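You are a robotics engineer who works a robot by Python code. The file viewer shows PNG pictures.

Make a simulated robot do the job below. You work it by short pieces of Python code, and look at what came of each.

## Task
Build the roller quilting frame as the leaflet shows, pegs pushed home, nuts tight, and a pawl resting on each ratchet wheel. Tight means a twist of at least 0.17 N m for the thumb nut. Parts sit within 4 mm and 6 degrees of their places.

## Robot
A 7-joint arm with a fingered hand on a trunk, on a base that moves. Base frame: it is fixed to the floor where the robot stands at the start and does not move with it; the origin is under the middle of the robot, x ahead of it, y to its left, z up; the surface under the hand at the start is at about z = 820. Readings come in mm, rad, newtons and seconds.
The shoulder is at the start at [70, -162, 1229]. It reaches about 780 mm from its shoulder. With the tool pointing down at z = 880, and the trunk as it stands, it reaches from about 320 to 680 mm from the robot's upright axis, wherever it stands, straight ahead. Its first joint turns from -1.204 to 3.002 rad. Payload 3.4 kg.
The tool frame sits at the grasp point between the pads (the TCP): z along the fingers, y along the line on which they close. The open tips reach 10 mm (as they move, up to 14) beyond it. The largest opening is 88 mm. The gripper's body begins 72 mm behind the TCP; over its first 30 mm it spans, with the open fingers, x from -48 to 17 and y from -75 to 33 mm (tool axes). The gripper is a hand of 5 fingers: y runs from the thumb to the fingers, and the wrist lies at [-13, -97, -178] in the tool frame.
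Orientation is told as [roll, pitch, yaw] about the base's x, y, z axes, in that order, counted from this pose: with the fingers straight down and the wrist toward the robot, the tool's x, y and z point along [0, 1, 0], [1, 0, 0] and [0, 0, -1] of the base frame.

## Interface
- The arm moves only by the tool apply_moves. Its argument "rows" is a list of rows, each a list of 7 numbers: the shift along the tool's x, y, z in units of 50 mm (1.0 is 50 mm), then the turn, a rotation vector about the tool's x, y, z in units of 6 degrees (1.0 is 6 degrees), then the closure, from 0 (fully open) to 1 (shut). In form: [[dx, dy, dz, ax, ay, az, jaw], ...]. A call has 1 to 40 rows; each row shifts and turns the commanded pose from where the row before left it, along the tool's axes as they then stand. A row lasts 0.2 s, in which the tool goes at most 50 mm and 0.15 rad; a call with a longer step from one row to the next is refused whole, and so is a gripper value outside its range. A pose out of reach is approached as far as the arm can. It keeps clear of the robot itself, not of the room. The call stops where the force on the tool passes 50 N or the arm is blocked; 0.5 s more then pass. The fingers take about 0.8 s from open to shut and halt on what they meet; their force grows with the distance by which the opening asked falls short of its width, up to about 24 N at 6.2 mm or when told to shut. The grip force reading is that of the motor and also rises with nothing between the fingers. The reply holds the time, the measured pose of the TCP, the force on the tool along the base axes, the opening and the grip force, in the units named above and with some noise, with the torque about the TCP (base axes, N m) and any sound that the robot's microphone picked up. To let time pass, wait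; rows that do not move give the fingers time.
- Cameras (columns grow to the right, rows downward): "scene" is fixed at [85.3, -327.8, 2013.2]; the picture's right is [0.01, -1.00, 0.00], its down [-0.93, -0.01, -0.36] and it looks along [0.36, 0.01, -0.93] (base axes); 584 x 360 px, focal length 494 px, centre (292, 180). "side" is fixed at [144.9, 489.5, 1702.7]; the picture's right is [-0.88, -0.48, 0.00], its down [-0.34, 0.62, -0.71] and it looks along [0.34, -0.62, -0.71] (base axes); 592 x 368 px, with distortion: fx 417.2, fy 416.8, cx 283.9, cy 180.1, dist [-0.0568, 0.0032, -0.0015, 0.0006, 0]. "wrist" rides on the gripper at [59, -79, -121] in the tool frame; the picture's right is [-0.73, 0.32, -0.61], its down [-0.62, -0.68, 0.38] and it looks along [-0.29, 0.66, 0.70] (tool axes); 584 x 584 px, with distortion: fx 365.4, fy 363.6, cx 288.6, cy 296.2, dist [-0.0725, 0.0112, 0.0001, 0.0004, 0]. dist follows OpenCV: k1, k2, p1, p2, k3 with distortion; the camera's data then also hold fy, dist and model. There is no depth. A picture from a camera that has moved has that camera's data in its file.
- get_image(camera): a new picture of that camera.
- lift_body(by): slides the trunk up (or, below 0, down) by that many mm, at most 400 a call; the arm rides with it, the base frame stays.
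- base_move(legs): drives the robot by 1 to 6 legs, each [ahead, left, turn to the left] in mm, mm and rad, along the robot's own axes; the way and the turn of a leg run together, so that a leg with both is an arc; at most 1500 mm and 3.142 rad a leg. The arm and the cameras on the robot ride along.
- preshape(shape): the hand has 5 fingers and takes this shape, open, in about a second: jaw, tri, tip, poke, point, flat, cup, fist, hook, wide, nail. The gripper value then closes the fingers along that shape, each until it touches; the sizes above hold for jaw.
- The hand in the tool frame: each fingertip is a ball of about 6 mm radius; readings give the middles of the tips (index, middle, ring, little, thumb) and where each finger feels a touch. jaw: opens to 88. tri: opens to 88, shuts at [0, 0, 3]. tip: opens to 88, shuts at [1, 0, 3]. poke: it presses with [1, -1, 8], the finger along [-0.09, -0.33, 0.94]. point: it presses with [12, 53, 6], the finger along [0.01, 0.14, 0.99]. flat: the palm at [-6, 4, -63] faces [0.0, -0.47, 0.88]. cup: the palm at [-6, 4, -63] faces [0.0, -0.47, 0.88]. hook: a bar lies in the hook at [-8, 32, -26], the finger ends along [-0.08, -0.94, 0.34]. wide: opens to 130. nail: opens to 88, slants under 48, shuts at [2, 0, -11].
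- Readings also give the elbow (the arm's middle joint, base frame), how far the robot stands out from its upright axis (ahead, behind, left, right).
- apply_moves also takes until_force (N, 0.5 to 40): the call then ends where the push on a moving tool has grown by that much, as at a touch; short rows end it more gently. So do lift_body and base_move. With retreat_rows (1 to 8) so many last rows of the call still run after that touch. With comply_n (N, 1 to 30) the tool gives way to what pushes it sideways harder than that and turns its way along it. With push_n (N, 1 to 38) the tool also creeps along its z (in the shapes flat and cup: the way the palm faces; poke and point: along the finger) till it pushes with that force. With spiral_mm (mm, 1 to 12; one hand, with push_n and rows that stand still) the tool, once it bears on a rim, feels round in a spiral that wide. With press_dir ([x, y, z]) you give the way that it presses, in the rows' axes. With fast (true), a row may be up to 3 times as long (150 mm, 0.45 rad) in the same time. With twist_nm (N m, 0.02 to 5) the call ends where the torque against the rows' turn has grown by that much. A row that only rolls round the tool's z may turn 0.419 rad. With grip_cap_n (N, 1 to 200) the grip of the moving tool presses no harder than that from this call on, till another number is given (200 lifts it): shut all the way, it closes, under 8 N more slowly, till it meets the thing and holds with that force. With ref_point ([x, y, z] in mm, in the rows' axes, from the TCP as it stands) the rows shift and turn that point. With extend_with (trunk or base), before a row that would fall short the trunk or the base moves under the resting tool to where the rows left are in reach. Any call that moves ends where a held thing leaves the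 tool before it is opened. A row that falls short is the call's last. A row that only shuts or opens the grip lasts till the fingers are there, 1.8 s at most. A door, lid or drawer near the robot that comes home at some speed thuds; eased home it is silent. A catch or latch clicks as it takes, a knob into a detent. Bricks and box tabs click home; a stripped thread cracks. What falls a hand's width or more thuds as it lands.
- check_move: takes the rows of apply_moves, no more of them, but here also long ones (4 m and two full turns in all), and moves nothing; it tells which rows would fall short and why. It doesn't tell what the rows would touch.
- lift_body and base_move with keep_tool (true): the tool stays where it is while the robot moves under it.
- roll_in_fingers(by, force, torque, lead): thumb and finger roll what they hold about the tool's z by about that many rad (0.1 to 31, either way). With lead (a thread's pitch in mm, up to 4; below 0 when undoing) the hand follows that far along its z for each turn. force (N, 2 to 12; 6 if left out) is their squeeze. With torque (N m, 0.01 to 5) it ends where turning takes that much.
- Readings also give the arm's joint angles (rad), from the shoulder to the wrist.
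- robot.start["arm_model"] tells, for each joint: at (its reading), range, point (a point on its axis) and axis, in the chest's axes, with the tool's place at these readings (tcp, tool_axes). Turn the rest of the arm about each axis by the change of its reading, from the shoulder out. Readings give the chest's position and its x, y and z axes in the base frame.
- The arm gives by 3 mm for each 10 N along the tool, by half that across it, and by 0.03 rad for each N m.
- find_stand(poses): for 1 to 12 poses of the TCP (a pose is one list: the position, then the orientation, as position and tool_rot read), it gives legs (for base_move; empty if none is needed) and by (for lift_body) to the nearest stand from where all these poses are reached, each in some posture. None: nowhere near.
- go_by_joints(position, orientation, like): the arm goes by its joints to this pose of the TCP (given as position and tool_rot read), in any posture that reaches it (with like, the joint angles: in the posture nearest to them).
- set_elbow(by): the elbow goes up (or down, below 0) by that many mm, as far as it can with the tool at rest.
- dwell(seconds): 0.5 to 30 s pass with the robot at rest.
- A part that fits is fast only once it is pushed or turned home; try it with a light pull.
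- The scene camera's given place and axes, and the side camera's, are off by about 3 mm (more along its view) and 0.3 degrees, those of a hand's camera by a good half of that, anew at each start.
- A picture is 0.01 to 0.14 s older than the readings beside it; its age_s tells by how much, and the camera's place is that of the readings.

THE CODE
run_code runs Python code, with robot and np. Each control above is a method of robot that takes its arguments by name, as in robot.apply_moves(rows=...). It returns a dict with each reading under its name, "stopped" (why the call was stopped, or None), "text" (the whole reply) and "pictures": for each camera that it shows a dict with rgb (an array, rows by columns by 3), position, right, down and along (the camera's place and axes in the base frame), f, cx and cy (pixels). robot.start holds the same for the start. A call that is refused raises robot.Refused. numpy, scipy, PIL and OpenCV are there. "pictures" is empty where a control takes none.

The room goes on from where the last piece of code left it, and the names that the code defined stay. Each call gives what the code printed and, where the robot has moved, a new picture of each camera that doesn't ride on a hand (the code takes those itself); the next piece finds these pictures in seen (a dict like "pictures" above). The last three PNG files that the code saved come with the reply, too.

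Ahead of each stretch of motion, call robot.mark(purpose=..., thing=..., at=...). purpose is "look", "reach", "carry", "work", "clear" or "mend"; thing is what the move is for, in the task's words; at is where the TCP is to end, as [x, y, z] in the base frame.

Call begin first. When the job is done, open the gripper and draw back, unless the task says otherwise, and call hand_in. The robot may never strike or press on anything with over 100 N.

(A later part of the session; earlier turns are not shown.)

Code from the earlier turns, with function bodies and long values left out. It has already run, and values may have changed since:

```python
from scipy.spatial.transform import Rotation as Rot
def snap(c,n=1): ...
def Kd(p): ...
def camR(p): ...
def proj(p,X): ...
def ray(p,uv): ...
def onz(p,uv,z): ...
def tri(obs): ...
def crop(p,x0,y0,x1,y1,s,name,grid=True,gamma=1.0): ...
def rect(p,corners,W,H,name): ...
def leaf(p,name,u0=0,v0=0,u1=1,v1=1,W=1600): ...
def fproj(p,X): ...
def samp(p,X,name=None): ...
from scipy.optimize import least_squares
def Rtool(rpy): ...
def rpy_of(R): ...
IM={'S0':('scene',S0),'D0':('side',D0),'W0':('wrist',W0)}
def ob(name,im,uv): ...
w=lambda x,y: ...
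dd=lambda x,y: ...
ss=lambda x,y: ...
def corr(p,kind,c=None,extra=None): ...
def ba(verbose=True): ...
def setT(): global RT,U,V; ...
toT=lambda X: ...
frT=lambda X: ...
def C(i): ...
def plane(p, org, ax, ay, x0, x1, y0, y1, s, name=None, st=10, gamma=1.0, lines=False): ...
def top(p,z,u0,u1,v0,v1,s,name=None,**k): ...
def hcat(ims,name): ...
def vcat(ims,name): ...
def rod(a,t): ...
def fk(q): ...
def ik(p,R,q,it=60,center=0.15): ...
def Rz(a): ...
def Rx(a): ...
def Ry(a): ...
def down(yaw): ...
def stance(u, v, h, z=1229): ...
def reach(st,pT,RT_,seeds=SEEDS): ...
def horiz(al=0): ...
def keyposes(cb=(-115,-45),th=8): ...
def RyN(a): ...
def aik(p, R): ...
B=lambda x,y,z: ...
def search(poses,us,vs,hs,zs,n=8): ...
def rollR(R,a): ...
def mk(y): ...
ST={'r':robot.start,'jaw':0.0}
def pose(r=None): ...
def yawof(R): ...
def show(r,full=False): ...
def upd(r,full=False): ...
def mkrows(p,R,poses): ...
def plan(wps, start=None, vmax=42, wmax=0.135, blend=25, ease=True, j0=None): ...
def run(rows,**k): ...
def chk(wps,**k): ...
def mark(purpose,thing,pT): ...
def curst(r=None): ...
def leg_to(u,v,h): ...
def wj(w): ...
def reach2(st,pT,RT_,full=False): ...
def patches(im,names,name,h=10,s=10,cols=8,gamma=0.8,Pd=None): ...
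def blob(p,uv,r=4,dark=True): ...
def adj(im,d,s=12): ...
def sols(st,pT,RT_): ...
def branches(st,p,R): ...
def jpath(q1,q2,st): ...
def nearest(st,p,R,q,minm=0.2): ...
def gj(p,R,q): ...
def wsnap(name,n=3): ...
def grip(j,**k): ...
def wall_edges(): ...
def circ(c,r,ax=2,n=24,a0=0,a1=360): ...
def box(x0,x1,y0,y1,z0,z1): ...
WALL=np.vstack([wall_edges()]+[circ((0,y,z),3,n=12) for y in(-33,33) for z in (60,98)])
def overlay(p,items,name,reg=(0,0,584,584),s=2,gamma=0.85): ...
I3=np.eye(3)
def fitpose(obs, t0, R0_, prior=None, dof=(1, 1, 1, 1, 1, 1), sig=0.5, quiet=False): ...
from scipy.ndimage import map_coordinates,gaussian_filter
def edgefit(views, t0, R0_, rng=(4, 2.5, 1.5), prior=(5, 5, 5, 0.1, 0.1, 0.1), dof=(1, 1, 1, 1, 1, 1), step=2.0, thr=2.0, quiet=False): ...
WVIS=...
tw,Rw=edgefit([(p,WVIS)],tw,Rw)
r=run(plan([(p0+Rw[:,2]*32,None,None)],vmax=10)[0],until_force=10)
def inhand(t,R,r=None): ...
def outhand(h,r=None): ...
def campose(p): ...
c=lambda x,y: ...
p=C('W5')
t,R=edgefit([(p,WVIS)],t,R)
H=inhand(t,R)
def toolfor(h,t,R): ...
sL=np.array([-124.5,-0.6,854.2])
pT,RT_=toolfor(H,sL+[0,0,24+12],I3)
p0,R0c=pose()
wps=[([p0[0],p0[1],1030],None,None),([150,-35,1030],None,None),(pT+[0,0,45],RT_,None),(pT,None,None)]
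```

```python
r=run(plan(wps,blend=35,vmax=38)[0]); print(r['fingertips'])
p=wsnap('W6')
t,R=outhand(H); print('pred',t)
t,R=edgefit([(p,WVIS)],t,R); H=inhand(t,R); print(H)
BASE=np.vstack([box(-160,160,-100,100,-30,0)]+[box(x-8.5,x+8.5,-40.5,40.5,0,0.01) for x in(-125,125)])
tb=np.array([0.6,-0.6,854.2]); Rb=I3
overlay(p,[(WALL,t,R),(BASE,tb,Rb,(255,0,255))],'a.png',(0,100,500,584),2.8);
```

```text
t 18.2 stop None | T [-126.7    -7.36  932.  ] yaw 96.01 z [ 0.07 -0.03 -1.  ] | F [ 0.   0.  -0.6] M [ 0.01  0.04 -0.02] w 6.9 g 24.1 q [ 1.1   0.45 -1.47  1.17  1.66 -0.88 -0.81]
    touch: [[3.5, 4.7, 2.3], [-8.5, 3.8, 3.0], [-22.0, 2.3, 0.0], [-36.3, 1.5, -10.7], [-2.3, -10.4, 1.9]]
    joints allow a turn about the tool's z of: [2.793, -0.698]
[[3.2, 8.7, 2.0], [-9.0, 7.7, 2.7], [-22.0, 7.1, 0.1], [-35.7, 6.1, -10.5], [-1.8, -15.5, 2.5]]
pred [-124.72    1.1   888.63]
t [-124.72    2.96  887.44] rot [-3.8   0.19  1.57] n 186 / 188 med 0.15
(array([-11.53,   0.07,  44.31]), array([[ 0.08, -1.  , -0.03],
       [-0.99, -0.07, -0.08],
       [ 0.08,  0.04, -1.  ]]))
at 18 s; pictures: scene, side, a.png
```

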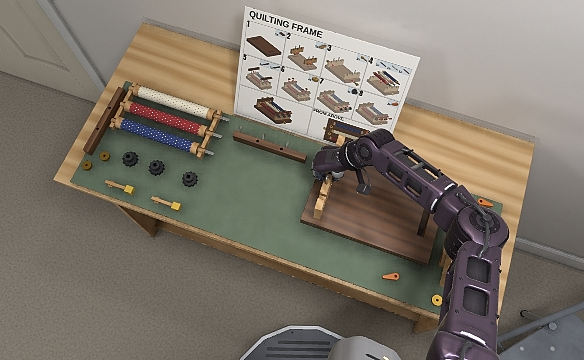

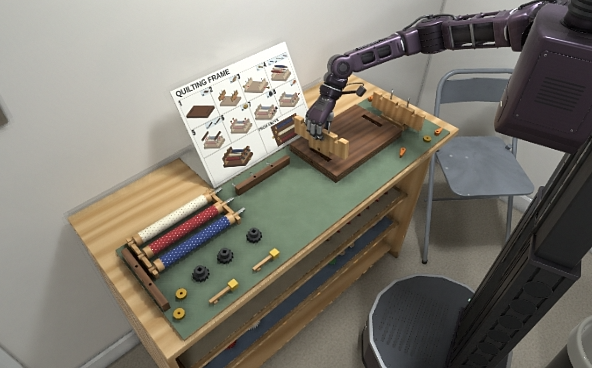

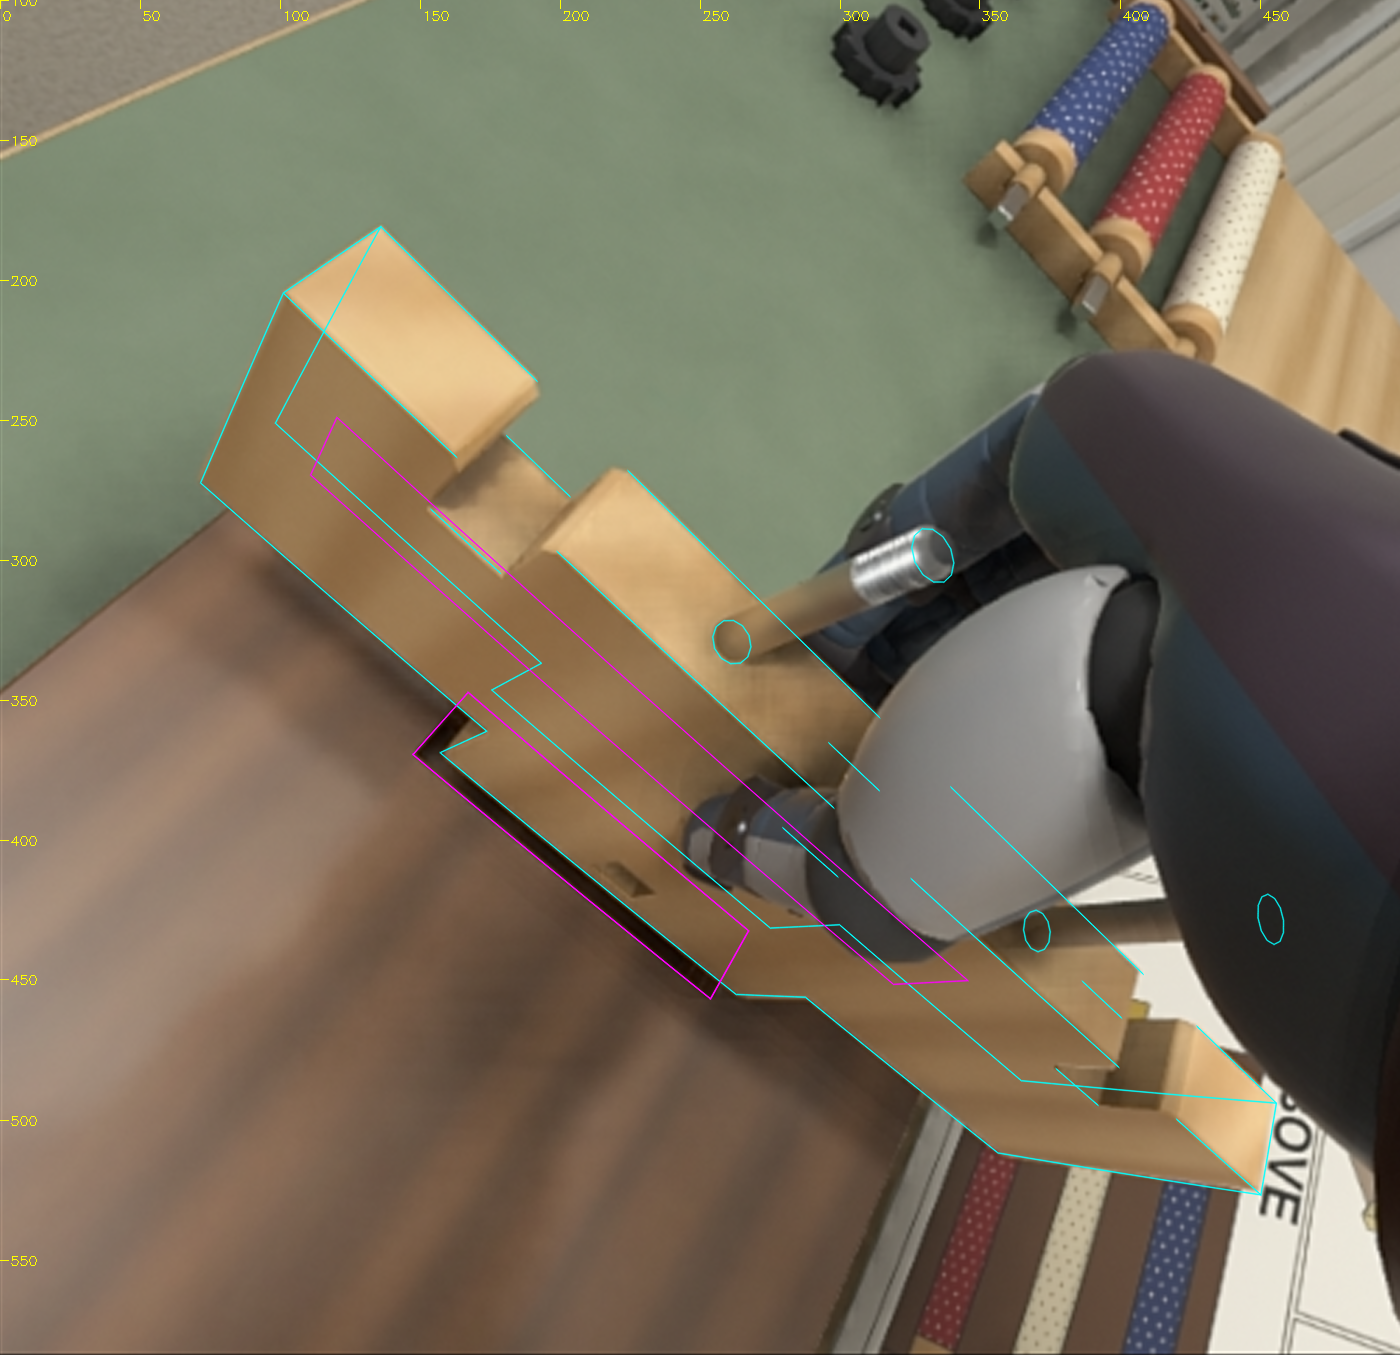

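```python
BV=np.array([((-116.5,-39,0),(-116.5,39,0)),((-118,-40.5,0),(-126,-40.5,0)),((-150+15,-100,0),(-80,-100,0)),((-110,100,0),(-60,100,0))],float)
tb2,Rb2=edgefit([(p,BV)],tb,Rb,dof=(1,1,0,0,0,1))
slot=tb2+Rb2@[-125,0,0]
pT,RT_=toolfor(H,slot+[0,0,24+3],Rb2)
r=run(plan([(pT,RT_,None)],vmax=5,wmax=0.03)[0])
p=wsnap('W7'); t,R=outhand(H); t,R=edgefit([(p,WVIS)],t,R); H=inhand(t,R)
tb2,Rb2=edgefit([(p,BV)],tb,Rb,dof=(1,1,0,0,0,1)); print('tenon bottom rel slot',t+R@[0,0,-24]-(tb2+Rb2@[-125,0,0]))
overlay(p,[(WALL,t,R),(BASE,tb2,Rb2,(255,0,255))],'a.png',(100,300,340,500),5);
```

```text
t [  0.36   0.99 854.2 ] rot [0.   0.   0.06] n 61 / 95 med 0.10
t 19.3 stop None | T [-126.61  -13.15  925.5 ] yaw 94.58 z [ 0.07  0.04 -1.  ] | F [-0.66 -0.23 -1.  ] M [-0.05 -0.01  0.01] w 7.2 g 23.8 q [ 1.09  0.48 -1.51  1.27  1.54 -0.79 -0.68]
    touch: [[9.8, 5.0, 3.0], [-8.4, 4.4, 3.3], [-22.9, 2.6, 0.4], [-35.6, 1.9, -9.9], [-0.9, -12.6, 2.1]]
    joints allow a turn about the tool's z of: [2.793, -0.873]
t [-124.8    -0.69  881.77] rot [-0.64  0.13  1.93] n 186 / 188 med 0.11
t [ -1.32   3.18 854.2 ] rot [0.   0.   1.38] n 83 / 95 med 0.20
tenon bottom rel slot [ 1.43 -1.13  3.57]
at 19 s; pictures: scene, side, a.png
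```

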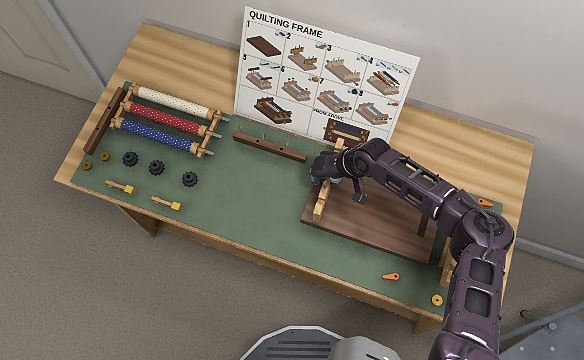

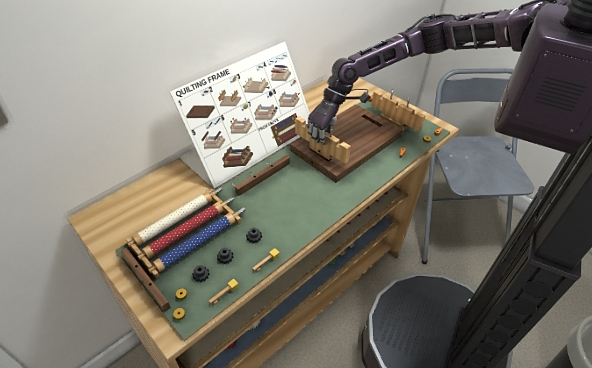

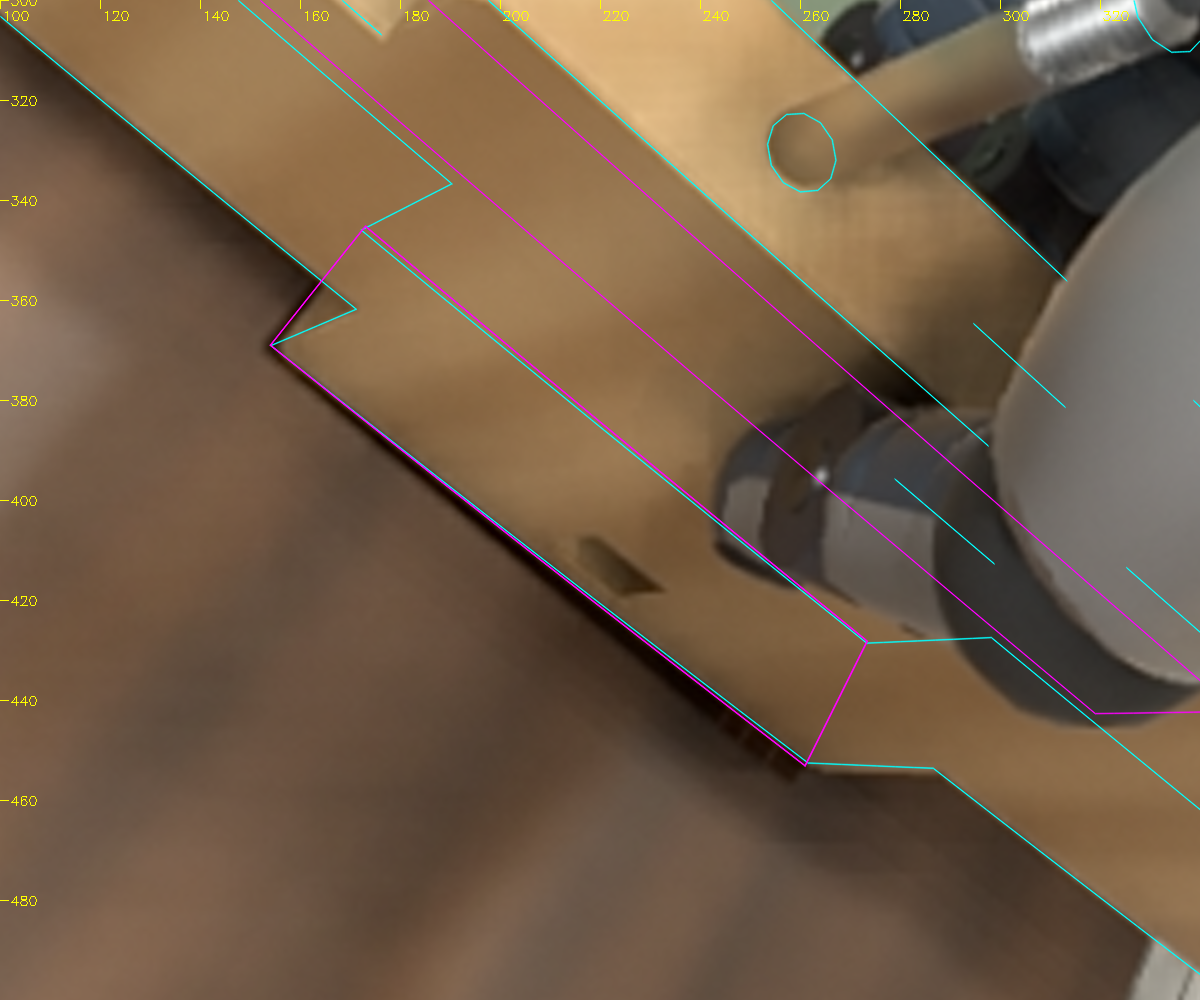

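```python
slot=np.array([-124.6,0.5,854.2])
pT,RT_=toolfor(H,slot+[0,0,24+1.5],I3)
p0,Rc=pose()
rows=mkrows(p0,Rc,[(pT,RT_,1)]+[(pT-[0,0,d],RT_,1) for d in (1.5,3.5,6,10,14,18,22,25,27,29)])
r=run(rows,until_force=7)
p=wsnap('W8'); t,R=outhand(H); print(t); t,R=edgefit([(p,WVIS)],t,R); H=inhand(t,R)
overlay(p,[(WALL,t,R),(BASE,tb,Rb,(255,0,255))],'a.png',(0,100,500,584),2.4);
```

```text
t 21.1 stop stopped in row 7: the force on the tool changed by as much as was asked; the commanded pose now lies on the row's line, as far along as the tool got | T [-130.16  -11.73  917.6 ] yaw 93.03 z [ 0.08  0.05 -1.  ] | F [-0.45  1.01  0.5 ] M [ 0.02 -0.    0.  ] w 6.8 g 23.9 q [ 1.08  0.47 -1.52  1.25  1.5  -0.77 -0.65]
    touch: [[5.3, 5.2, 3.1], [-8.3, 4.3, 3.1], [-23.3, 1.9, 0.1], [-35.7, 0.3, -10.0], [-0.1, -11.9, 1.4]]
    joints allow a turn about the tool's z of: [1.396, -0.873]
    stopped in row 7: the force on the tool changed by as much as was asked; the commanded pose now lies on the row's line, as far along as the tool got
[-127.88    1.11  874.  ]
t [-129.66   -0.89  867.9 ] rot [ 0.5  -2.59 -1.29] n 60 / 188 med 0.45
at 21 s; pictures: scene, side, a.png
```

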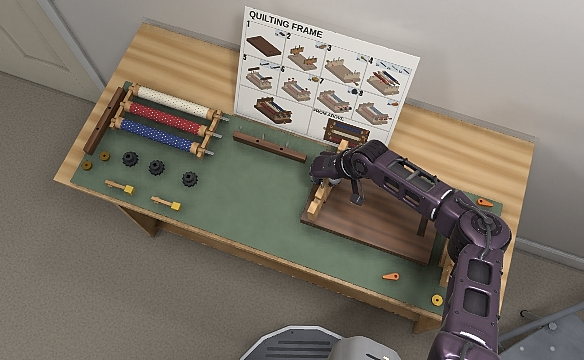

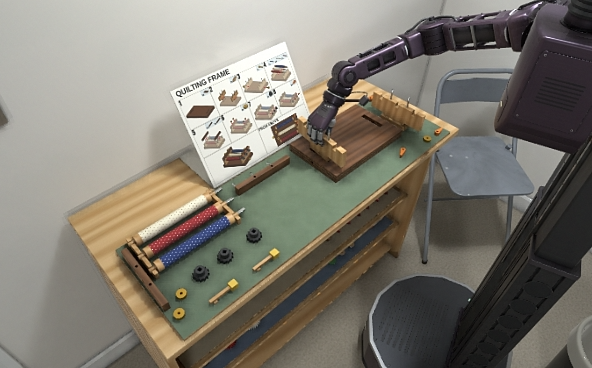

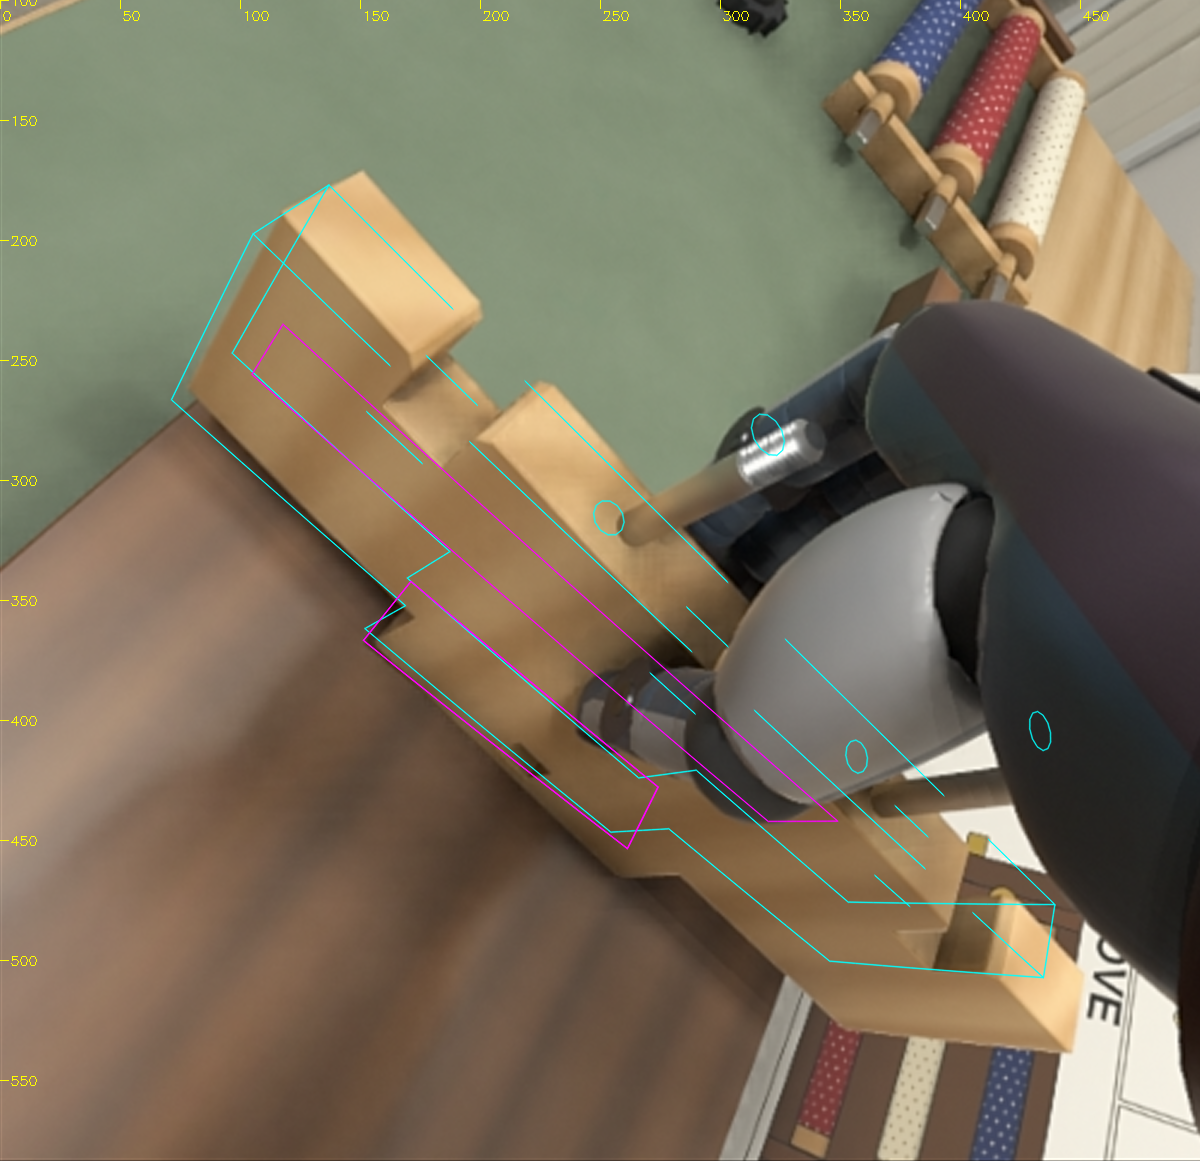

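```python
print(pT,RT_,ST['r']['fingertips'])
c=lambda x,y:(x/2.4,100+y/2.4); p=C('W8')
t,R=fitpose([(p,(8,-100,60),c(284,210)),(p,(-8,-100,60),c(362,171)),(p,(8,-100,0),c(189,392)),(p,(0,-33,98),c(810,441)),(p,(8,100,60),c(1071,1052)),(p,(8,100,0),c(843,1029)),(p,(8,40,0),c(681,875))],t,R)
t,R=edgefit([(p,WVIS)],t,R); H=inhand(t,R); print(H)
for y in(-40,40): print(t+R@[0,y,-24])
overlay(p,[(WALL,t,R),(BASE,tb,Rb,(255,0,255))],'a.png',(0,100,500,584),2.4);
overlay(corr(snap('scene',4),'scene'),[(WALL,t,R),(BASE,tb,Rb,(255,0,255))],'b.png',(280,130,460,280),6);
```

```text
[-126.93  -12.37  923.29] [[ 0.05 -1.    0.08]
 [-1.   -0.05  0.05]
 [-0.05 -0.08 -1.  ]] [[5.1, 9.1, 3.4], [-8.4, 7.4, 3.3], [-23.9, 5.5, 0.1], [-34.9, 4.4, -10.0], [0.8, -13.5, 2.2]]
t [-122.63    1.48  876.04] rot [ 1.02 -3.5  -5.6 ] res [-0.3  0.9  1.  -0.  -0.1  0.2  0.1 -0.5  2.1  1.2 -0.6 -0.7 -1.5 -0.5]
t [-122.85    1.09  875.88] rot [ 0.8  -2.85 -5.56] n 186 / 188 med 0.13
(array([-10.42,  -4.66,  42.76]), array([[ 0.15, -0.99, -0.04],
       [-0.99, -0.15, -0.03],
       [ 0.02,  0.04, -1.  ]]))
[-125.5   -38.44  851.25]
[-117.79   41.17  852.56]
at 21 s; pictures: a.png, b.png
```

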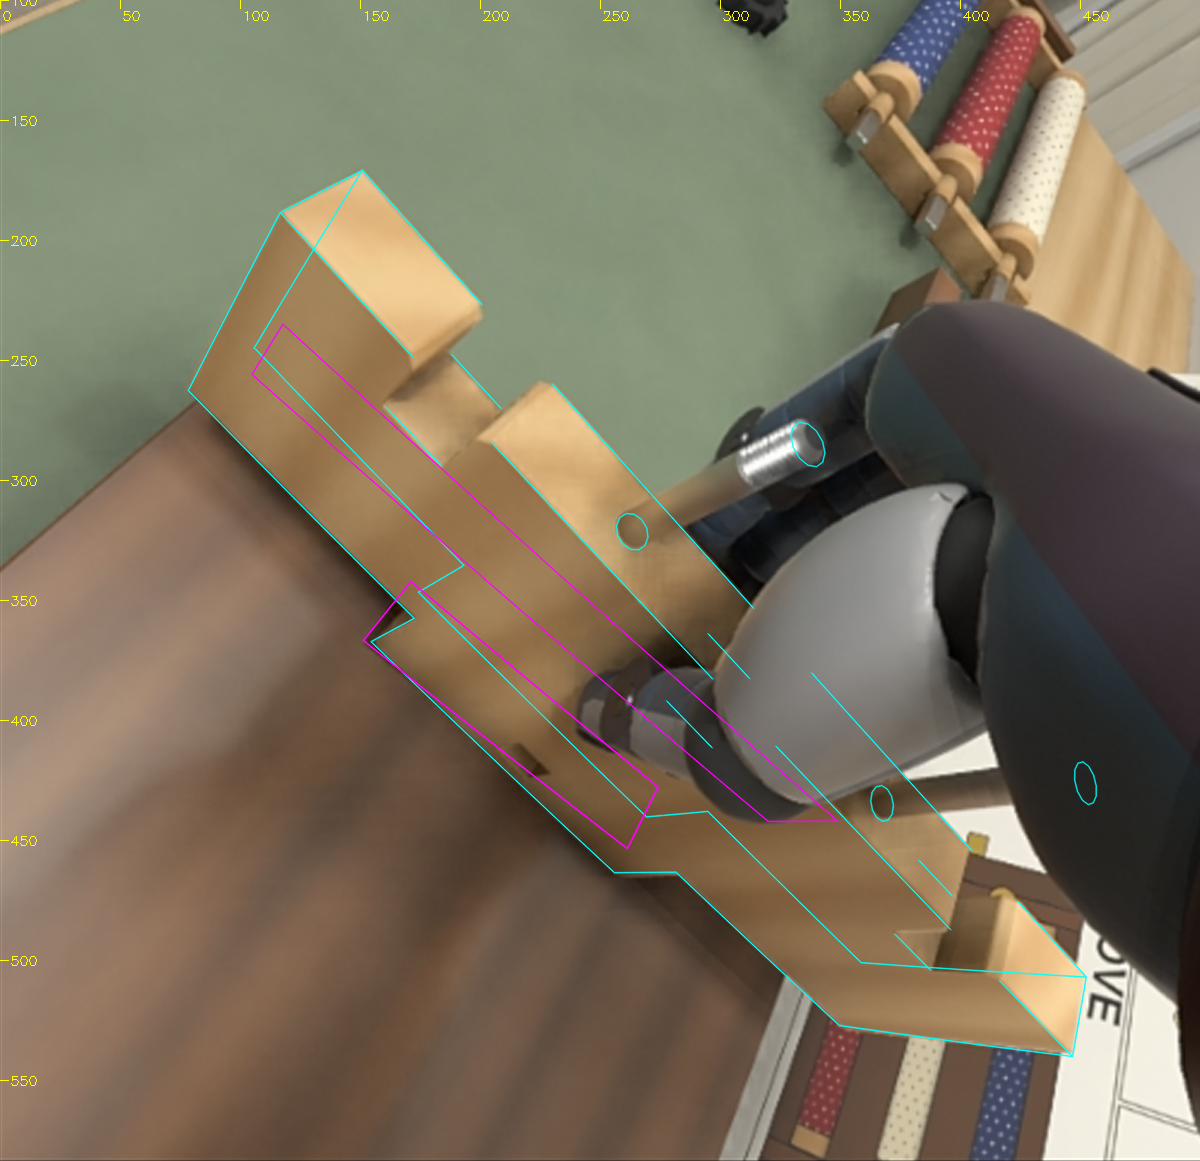

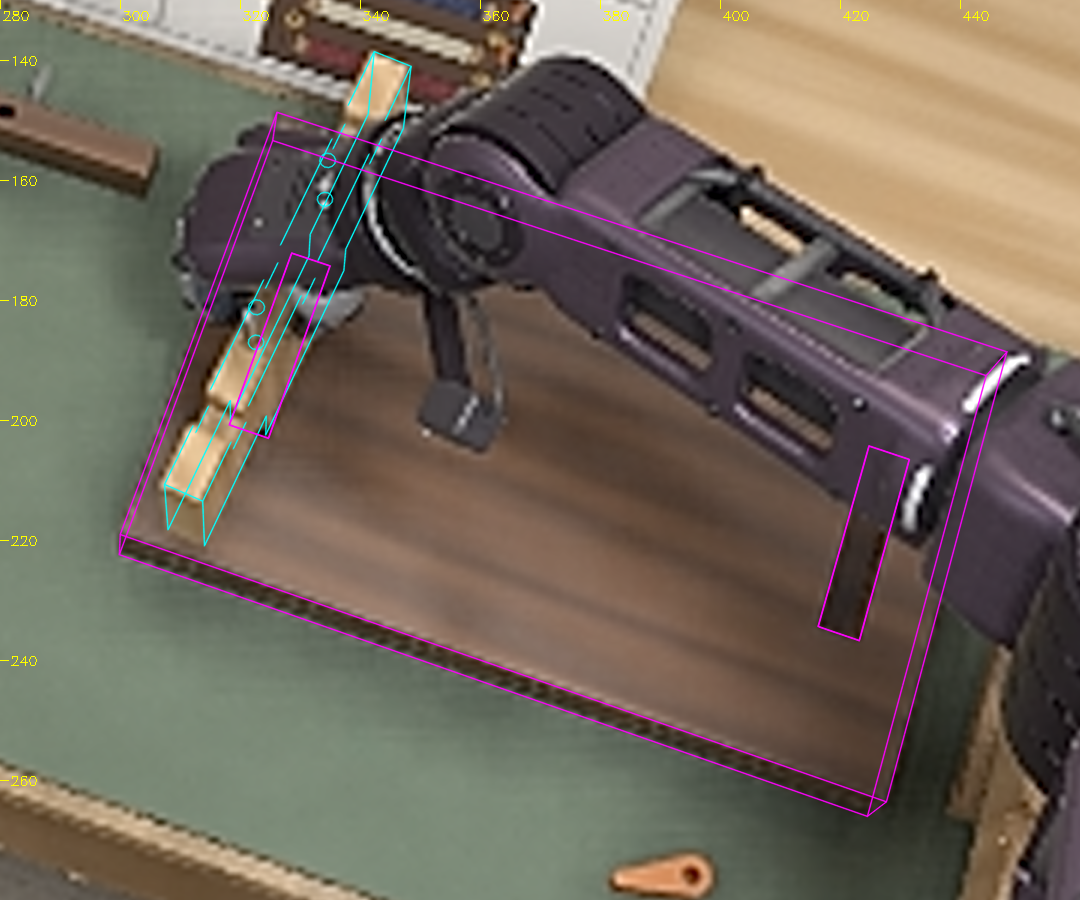

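```python
mark('mend','side wall',[-127,-11,897])
Rd=Rx(1.5); pT,RT_=toolfor(H,np.array([-124.7,0.6,877.9]),Rd)
r=run(plan([(pT,RT_,None)],vmax=3,wmax=0.025)[0],until_force=6)
p=wsnap('W9'); t,R=outhand(H); print(t); t,R=edgefit([(p,WVIS)],t,R,rng=(9,5,2.5,1.5)); H=inhand(t,R); print(H)
for y in(-40,40): print(t+R@[0,y,-24])
overlay(p,[(WALL,t,R),(BASE,tb,Rb,(255,0,255))],'a.png',(0,100,500,584),2.4);
```

```text
t 22.7 stop None | T [-126.13  -13.62  919.8 ] yaw 98.19 z [ 0.03  0.07 -1.  ] | F [-1.05  0.59 -0.9 ] M [-0.    0.03 -0.01] w 6.9 g 23.2 q [ 1.06  0.49 -1.48  1.25  1.58 -0.78 -0.82]
    touch: [[7.5, 6.2, 2.8], [-8.2, 4.2, 2.1], [-23.9, 2.4, 0.3], [-35.9, -0.5, -10.1], [0.4, -10.8, 2.3]]
    joints allow a turn about the tool's z of: [1.571, -0.873]
[-121.77    0.32  878.02]
t [-125.39   -0.18  877.19] rot [0.7  0.44 0.28] n 187 / 188 med 0.12
(array([-10.4 ,  -0.98,  43.45]), array([[ 0.14, -0.99, -0.05],
       [-0.99, -0.14, -0.04],
       [ 0.04,  0.06, -1.  ]]))
[-125.38  -39.88  852.7 ]
[-125.76   40.11  853.68]
at 23 s; pictures: scene, side, a.png
```

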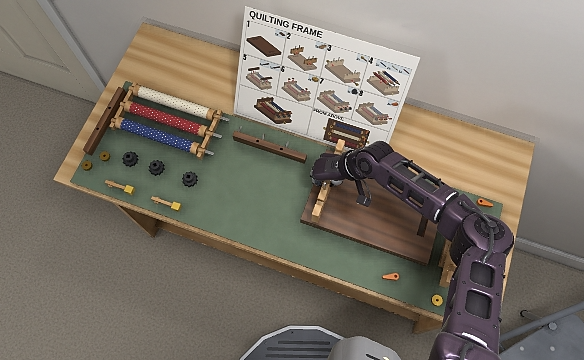

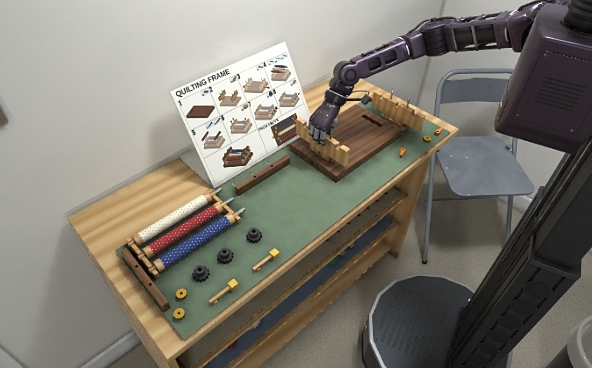

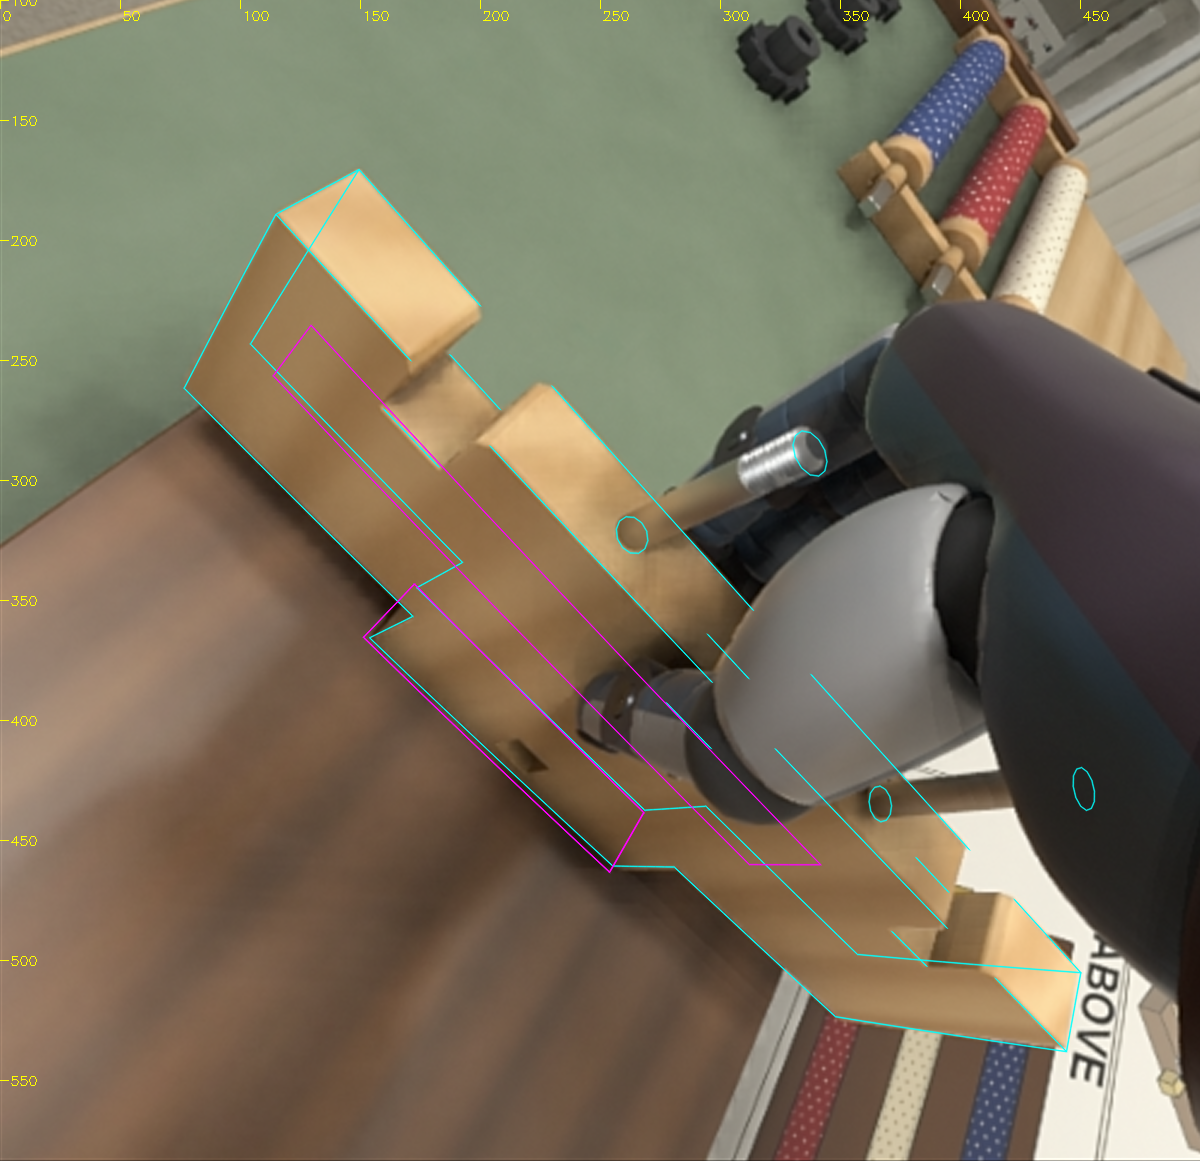

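```python
mark('carry','side wall',[-126,-13,897])
p0,Rc=pose(); Rn=Rx(-0.5)@Rc
rows=mkrows(p0,Rc,[(p0-[0,0,d],Rc if d<3 else Rn,1) for d in (1,2.5,4.5,7,10,14,18,21,23,25,27)])
r=run(rows,until_force=6)
p=wsnap('W10'); t,R=outhand(H); print(t); t,R=edgefit([(p,WVIS)],t,R,rng=(9,5,2.5,1.5)); H=inhand(t,R); print(H)
overlay(p,[(WALL,t,R),(BASE,tb,Rb,(255,0,255))],'a.png',(0,100,500,584),2.4);
```

```text
t 24.1 stop stopped in row 5: the force on the tool changed by as much as was asked; the commanded pose now lies on the row's line, as far along as the tool got | T [-126.7  -13.5  919.4] yaw 98.24 z [ 0.02  0.06 -1.  ] | F [ 0.83 -0.56  0.5 ] M [-0.05 -0.05  0.01] w 6.1 g 24.4 q [ 1.05  0.48 -1.47  1.24  1.6  -0.79 -0.84]
    touch: [[7.0, 6.4, 3.1], [-8.7, 4.1, 4.0], [-22.4, 2.1, -0.3], [-34.9, -0.8, -11.5], [0.1, -10.7, 1.7]]
    joints allow a turn about the tool's z of: [1.571, -0.873]
    stopped in row 5: the force on the tool changed by as much as was asked; the commanded pose now lies on the row's line, as far along as the tool got
[-126.17   -0.69  876.59]
t [-125.13   -0.1   875.7 ] rot [-0.03  0.02 -0.11] n 186 / 188 med 0.13
(array([-10.79,  -2.07,  44.4 ]), array([[ 0.15, -0.99, -0.05],
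       [-0.99, -0.15, -0.03],
       [ 0.02,  0.06, -1.  ]]))
at 24 s; pictures: scene, side, a.png
```

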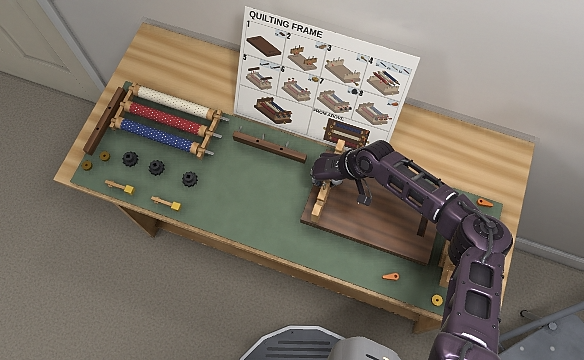

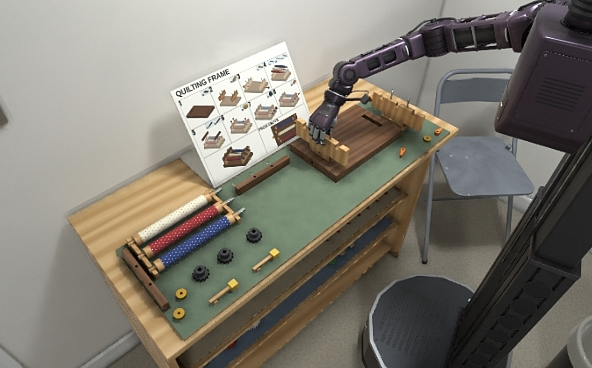

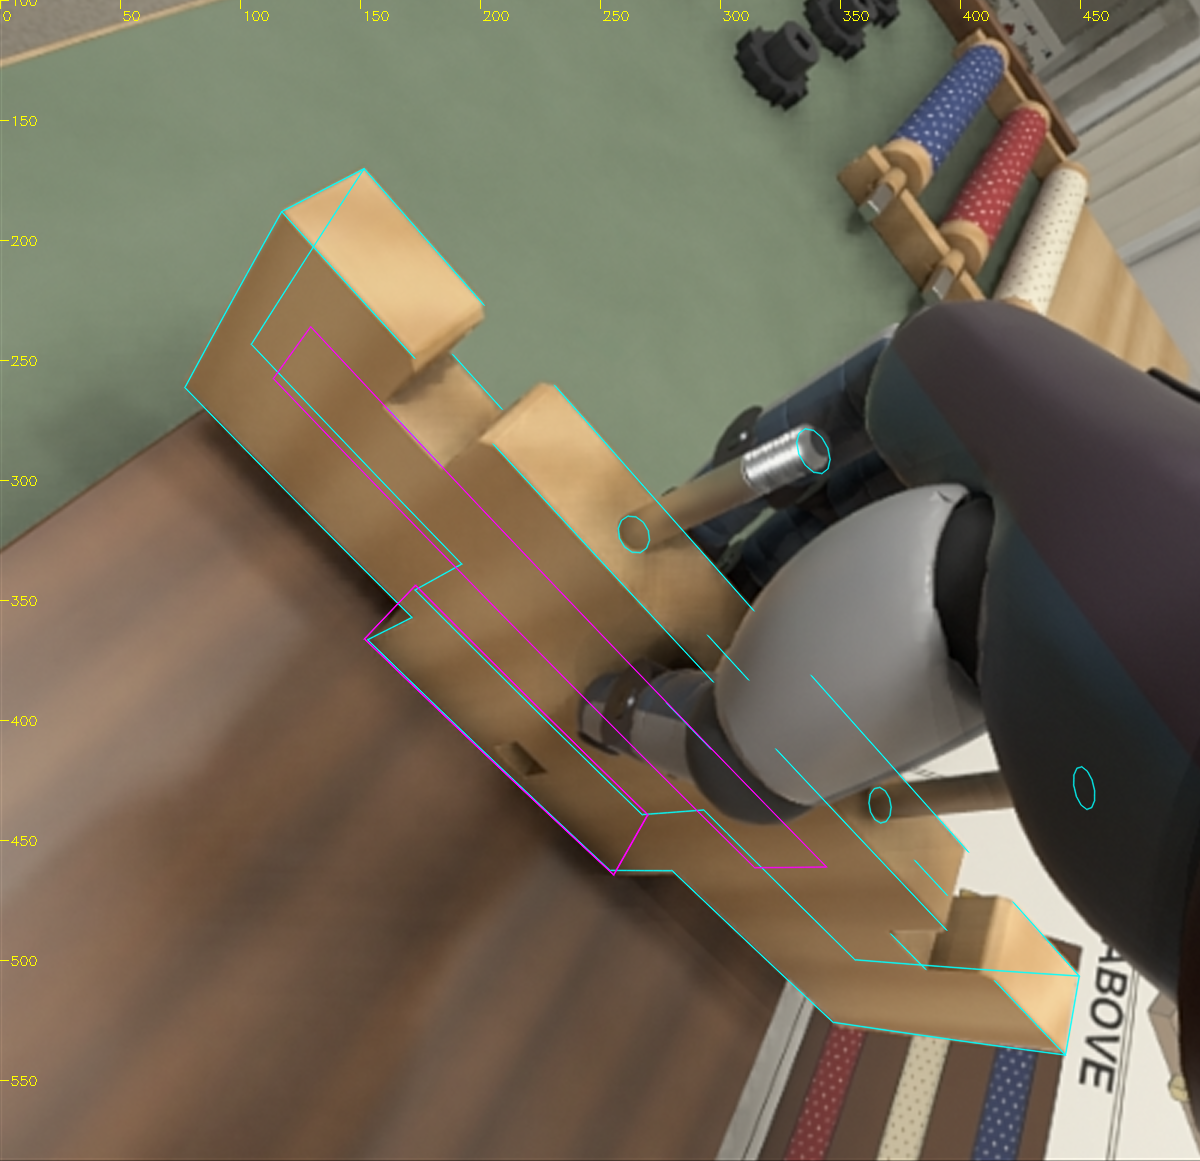

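```python
mark('work','side wall',[-126,-13,897])
def press(dT,n,sp=None,rows=3,**k):
    p0,Rc=pose(); d=Rc.T@np.array(dT,float)
    if sp: k['spiral_mm']=sp
    return upd(robot.apply_moves(rows=[[0,0,0,0,0,0,float(ST['jaw'])]]*rows,push_n=n,press_dir=[float(x) for x in d],**k))
r=press([0,0,-1],12,2)
p=wsnap('W11'); t,R=outhand(H); print(t); t,R=edgefit([(p,WVIS)],t,R,rng=(9,5,2.5,1.5)); H=inhand(t,R); print(H)
overlay(p,[(WALL,t,R),(BASE,tb,Rb,(255,0,255))],'a.png',(0,100,500,584),2.4);
```

```text
t 37.3 stop stopped in row 3: it sank and bears again, or is held from two sides; the commanded pose is now the measured one | T [-126.07  -13.18  894.6 ] yaw 95.44 z [ 0.    0.08 -1.  ] | F [-0.56 -0.83  4.  ] M [-0.03 -0.02  0.  ] w 6.8 g 23.5 q [ 0.98  0.48 -1.44  1.21  1.54 -0.71 -0.83]
    mean force: [0.01, 0.26, 3.48]
    touch: [[5.4, 5.2, 3.1], [-9.6, 4.5, 3.1], [-22.5, 2.6, -1.5], [-35.5, 0.5, -10.9], [-0.7, -12.1, 2.3]]
    joints allow a turn about the tool's z of: [0.175, -0.873]
    the tool went since the first touch: [0.0, -0.7, -23.2]
    stopped in row 3: it sank and bears again, or is held from two sides; the commanded pose is now the measured one
[-124.94    1.39  851.26]
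t [-125.58    0.21  853.19] rot [-0.15  2.96  0.05] n 179 / 188 med 0.16
(array([-9.84, -1.34, 42.38]), array([[ 0.1 , -0.99, -0.08],
       [-0.99, -0.09, -0.06],
       [ 0.05,  0.09, -0.99]]))
at 37 s; pictures: scene, side, a.png
```

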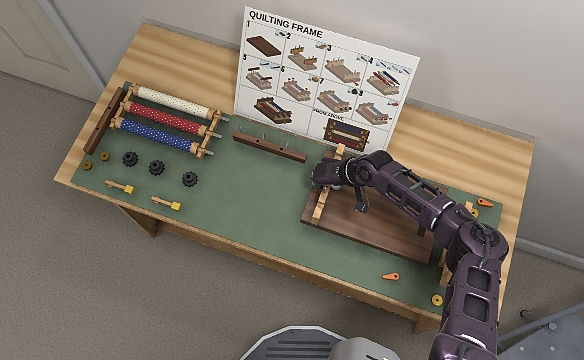

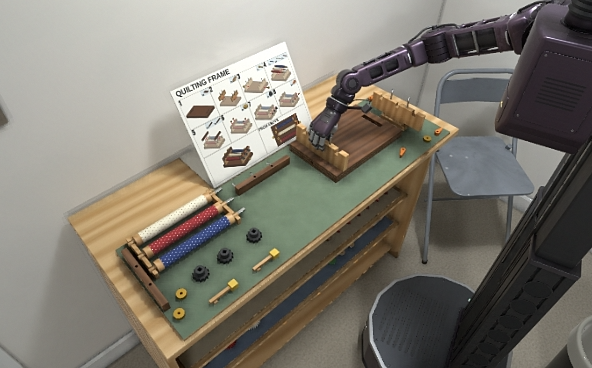

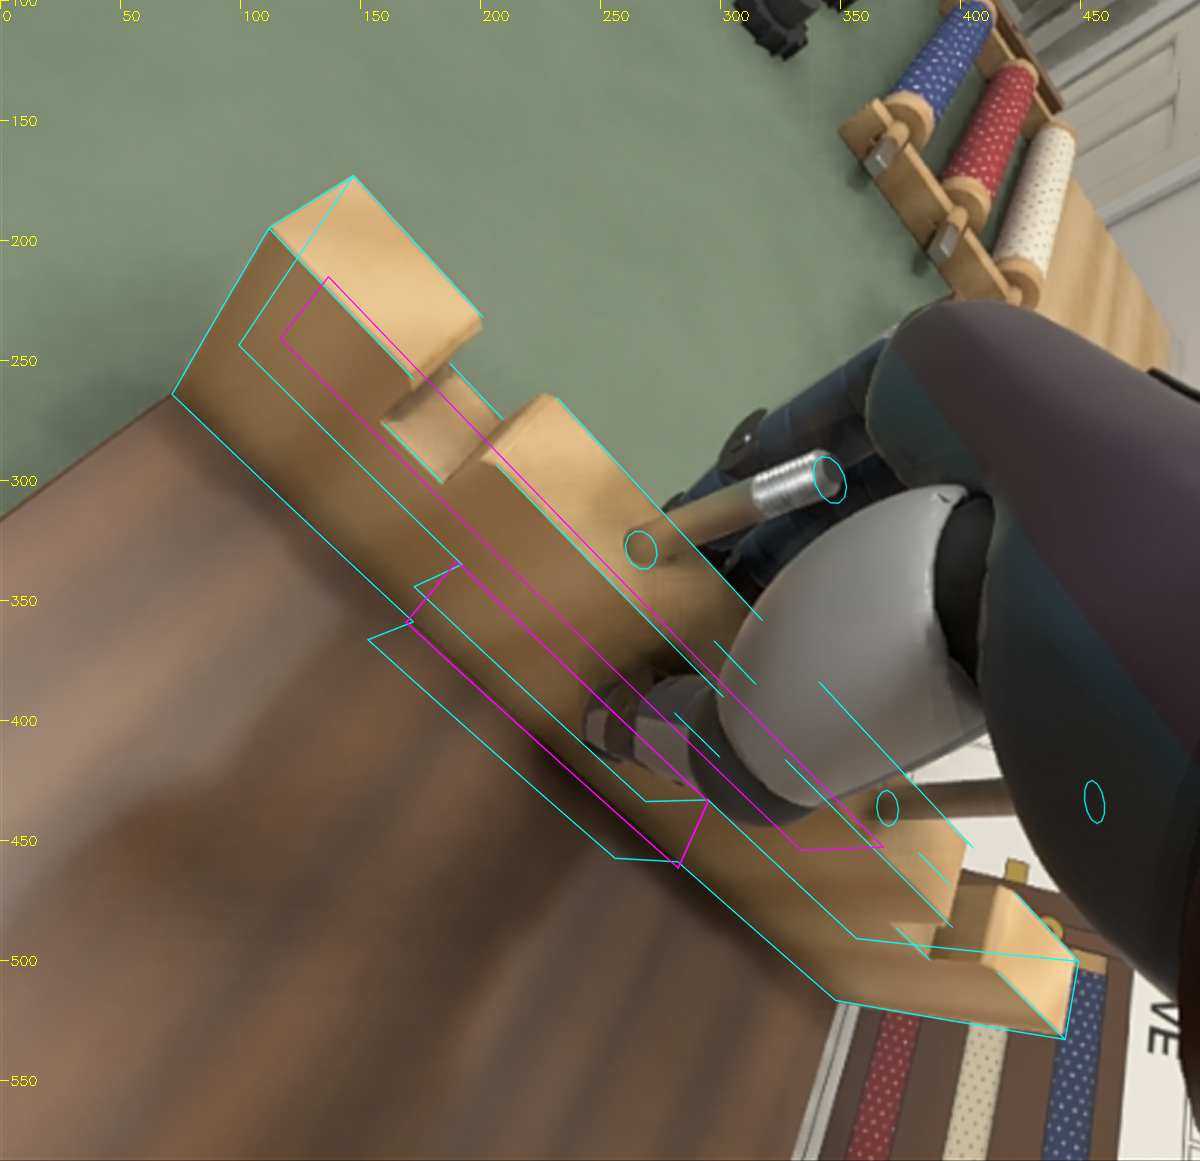

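```python
mark('work','base',[-252,-80,896])
p0,Rc=pose(); G0=np.array([-124.8,-0.3,854.2]); off=p0-G0+[0,0,0.5]
def dragpose(G,a): return np.array([G[0],G[1],854.2])+Rz(a)@off,Rz(a)@Rc
pa,Ra=dragpose([-148,-56],8)
r=run(plan([(pa,Ra,None)],vmax=5)[0],until_force=24)
BASEV=np.array([((-160,-100,0),(160,-100,0)),((-160,-100,-30),(160,-100,-30)),((160,-100,0),(160,100,0)),((-160,-100,0),(-160,100,0)),((-160,100,0),(160,100,0))],float)
IM['S']=('scene',snap('scene',4)); IM['D']=('side',snap('side',4))
a=top(C('S'),854.2,-320,230,-200,140,2.6,st=20); b=top(C('D'),854.2,-320,230,-200,140,2.6,st=20); vcat([a,b],'a.png')
```

```text
t 40.5 stop None | T [-144.3   -63.91  895.8 ] yaw 103.06 z [-0.01  0.09 -1.  ] | F [4.89 6.66 2.6 ] M [ 0.02 -0.13  0.06] w 6.7 g 24.3 q [ 0.97  0.48 -1.48  1.37  1.44 -0.72 -0.76]
    touch: [[6.9, 4.0, 1.8], [-10.2, 3.0, 2.9], [-23.4, 1.6, -0.4], [-36.3, 1.9, -10.1], [-2.8, -12.1, 3.6]]
    joints allow a turn about the tool's z of: [1.571, -1.222]
at 41 s; pictures: scene, side, a.png
```

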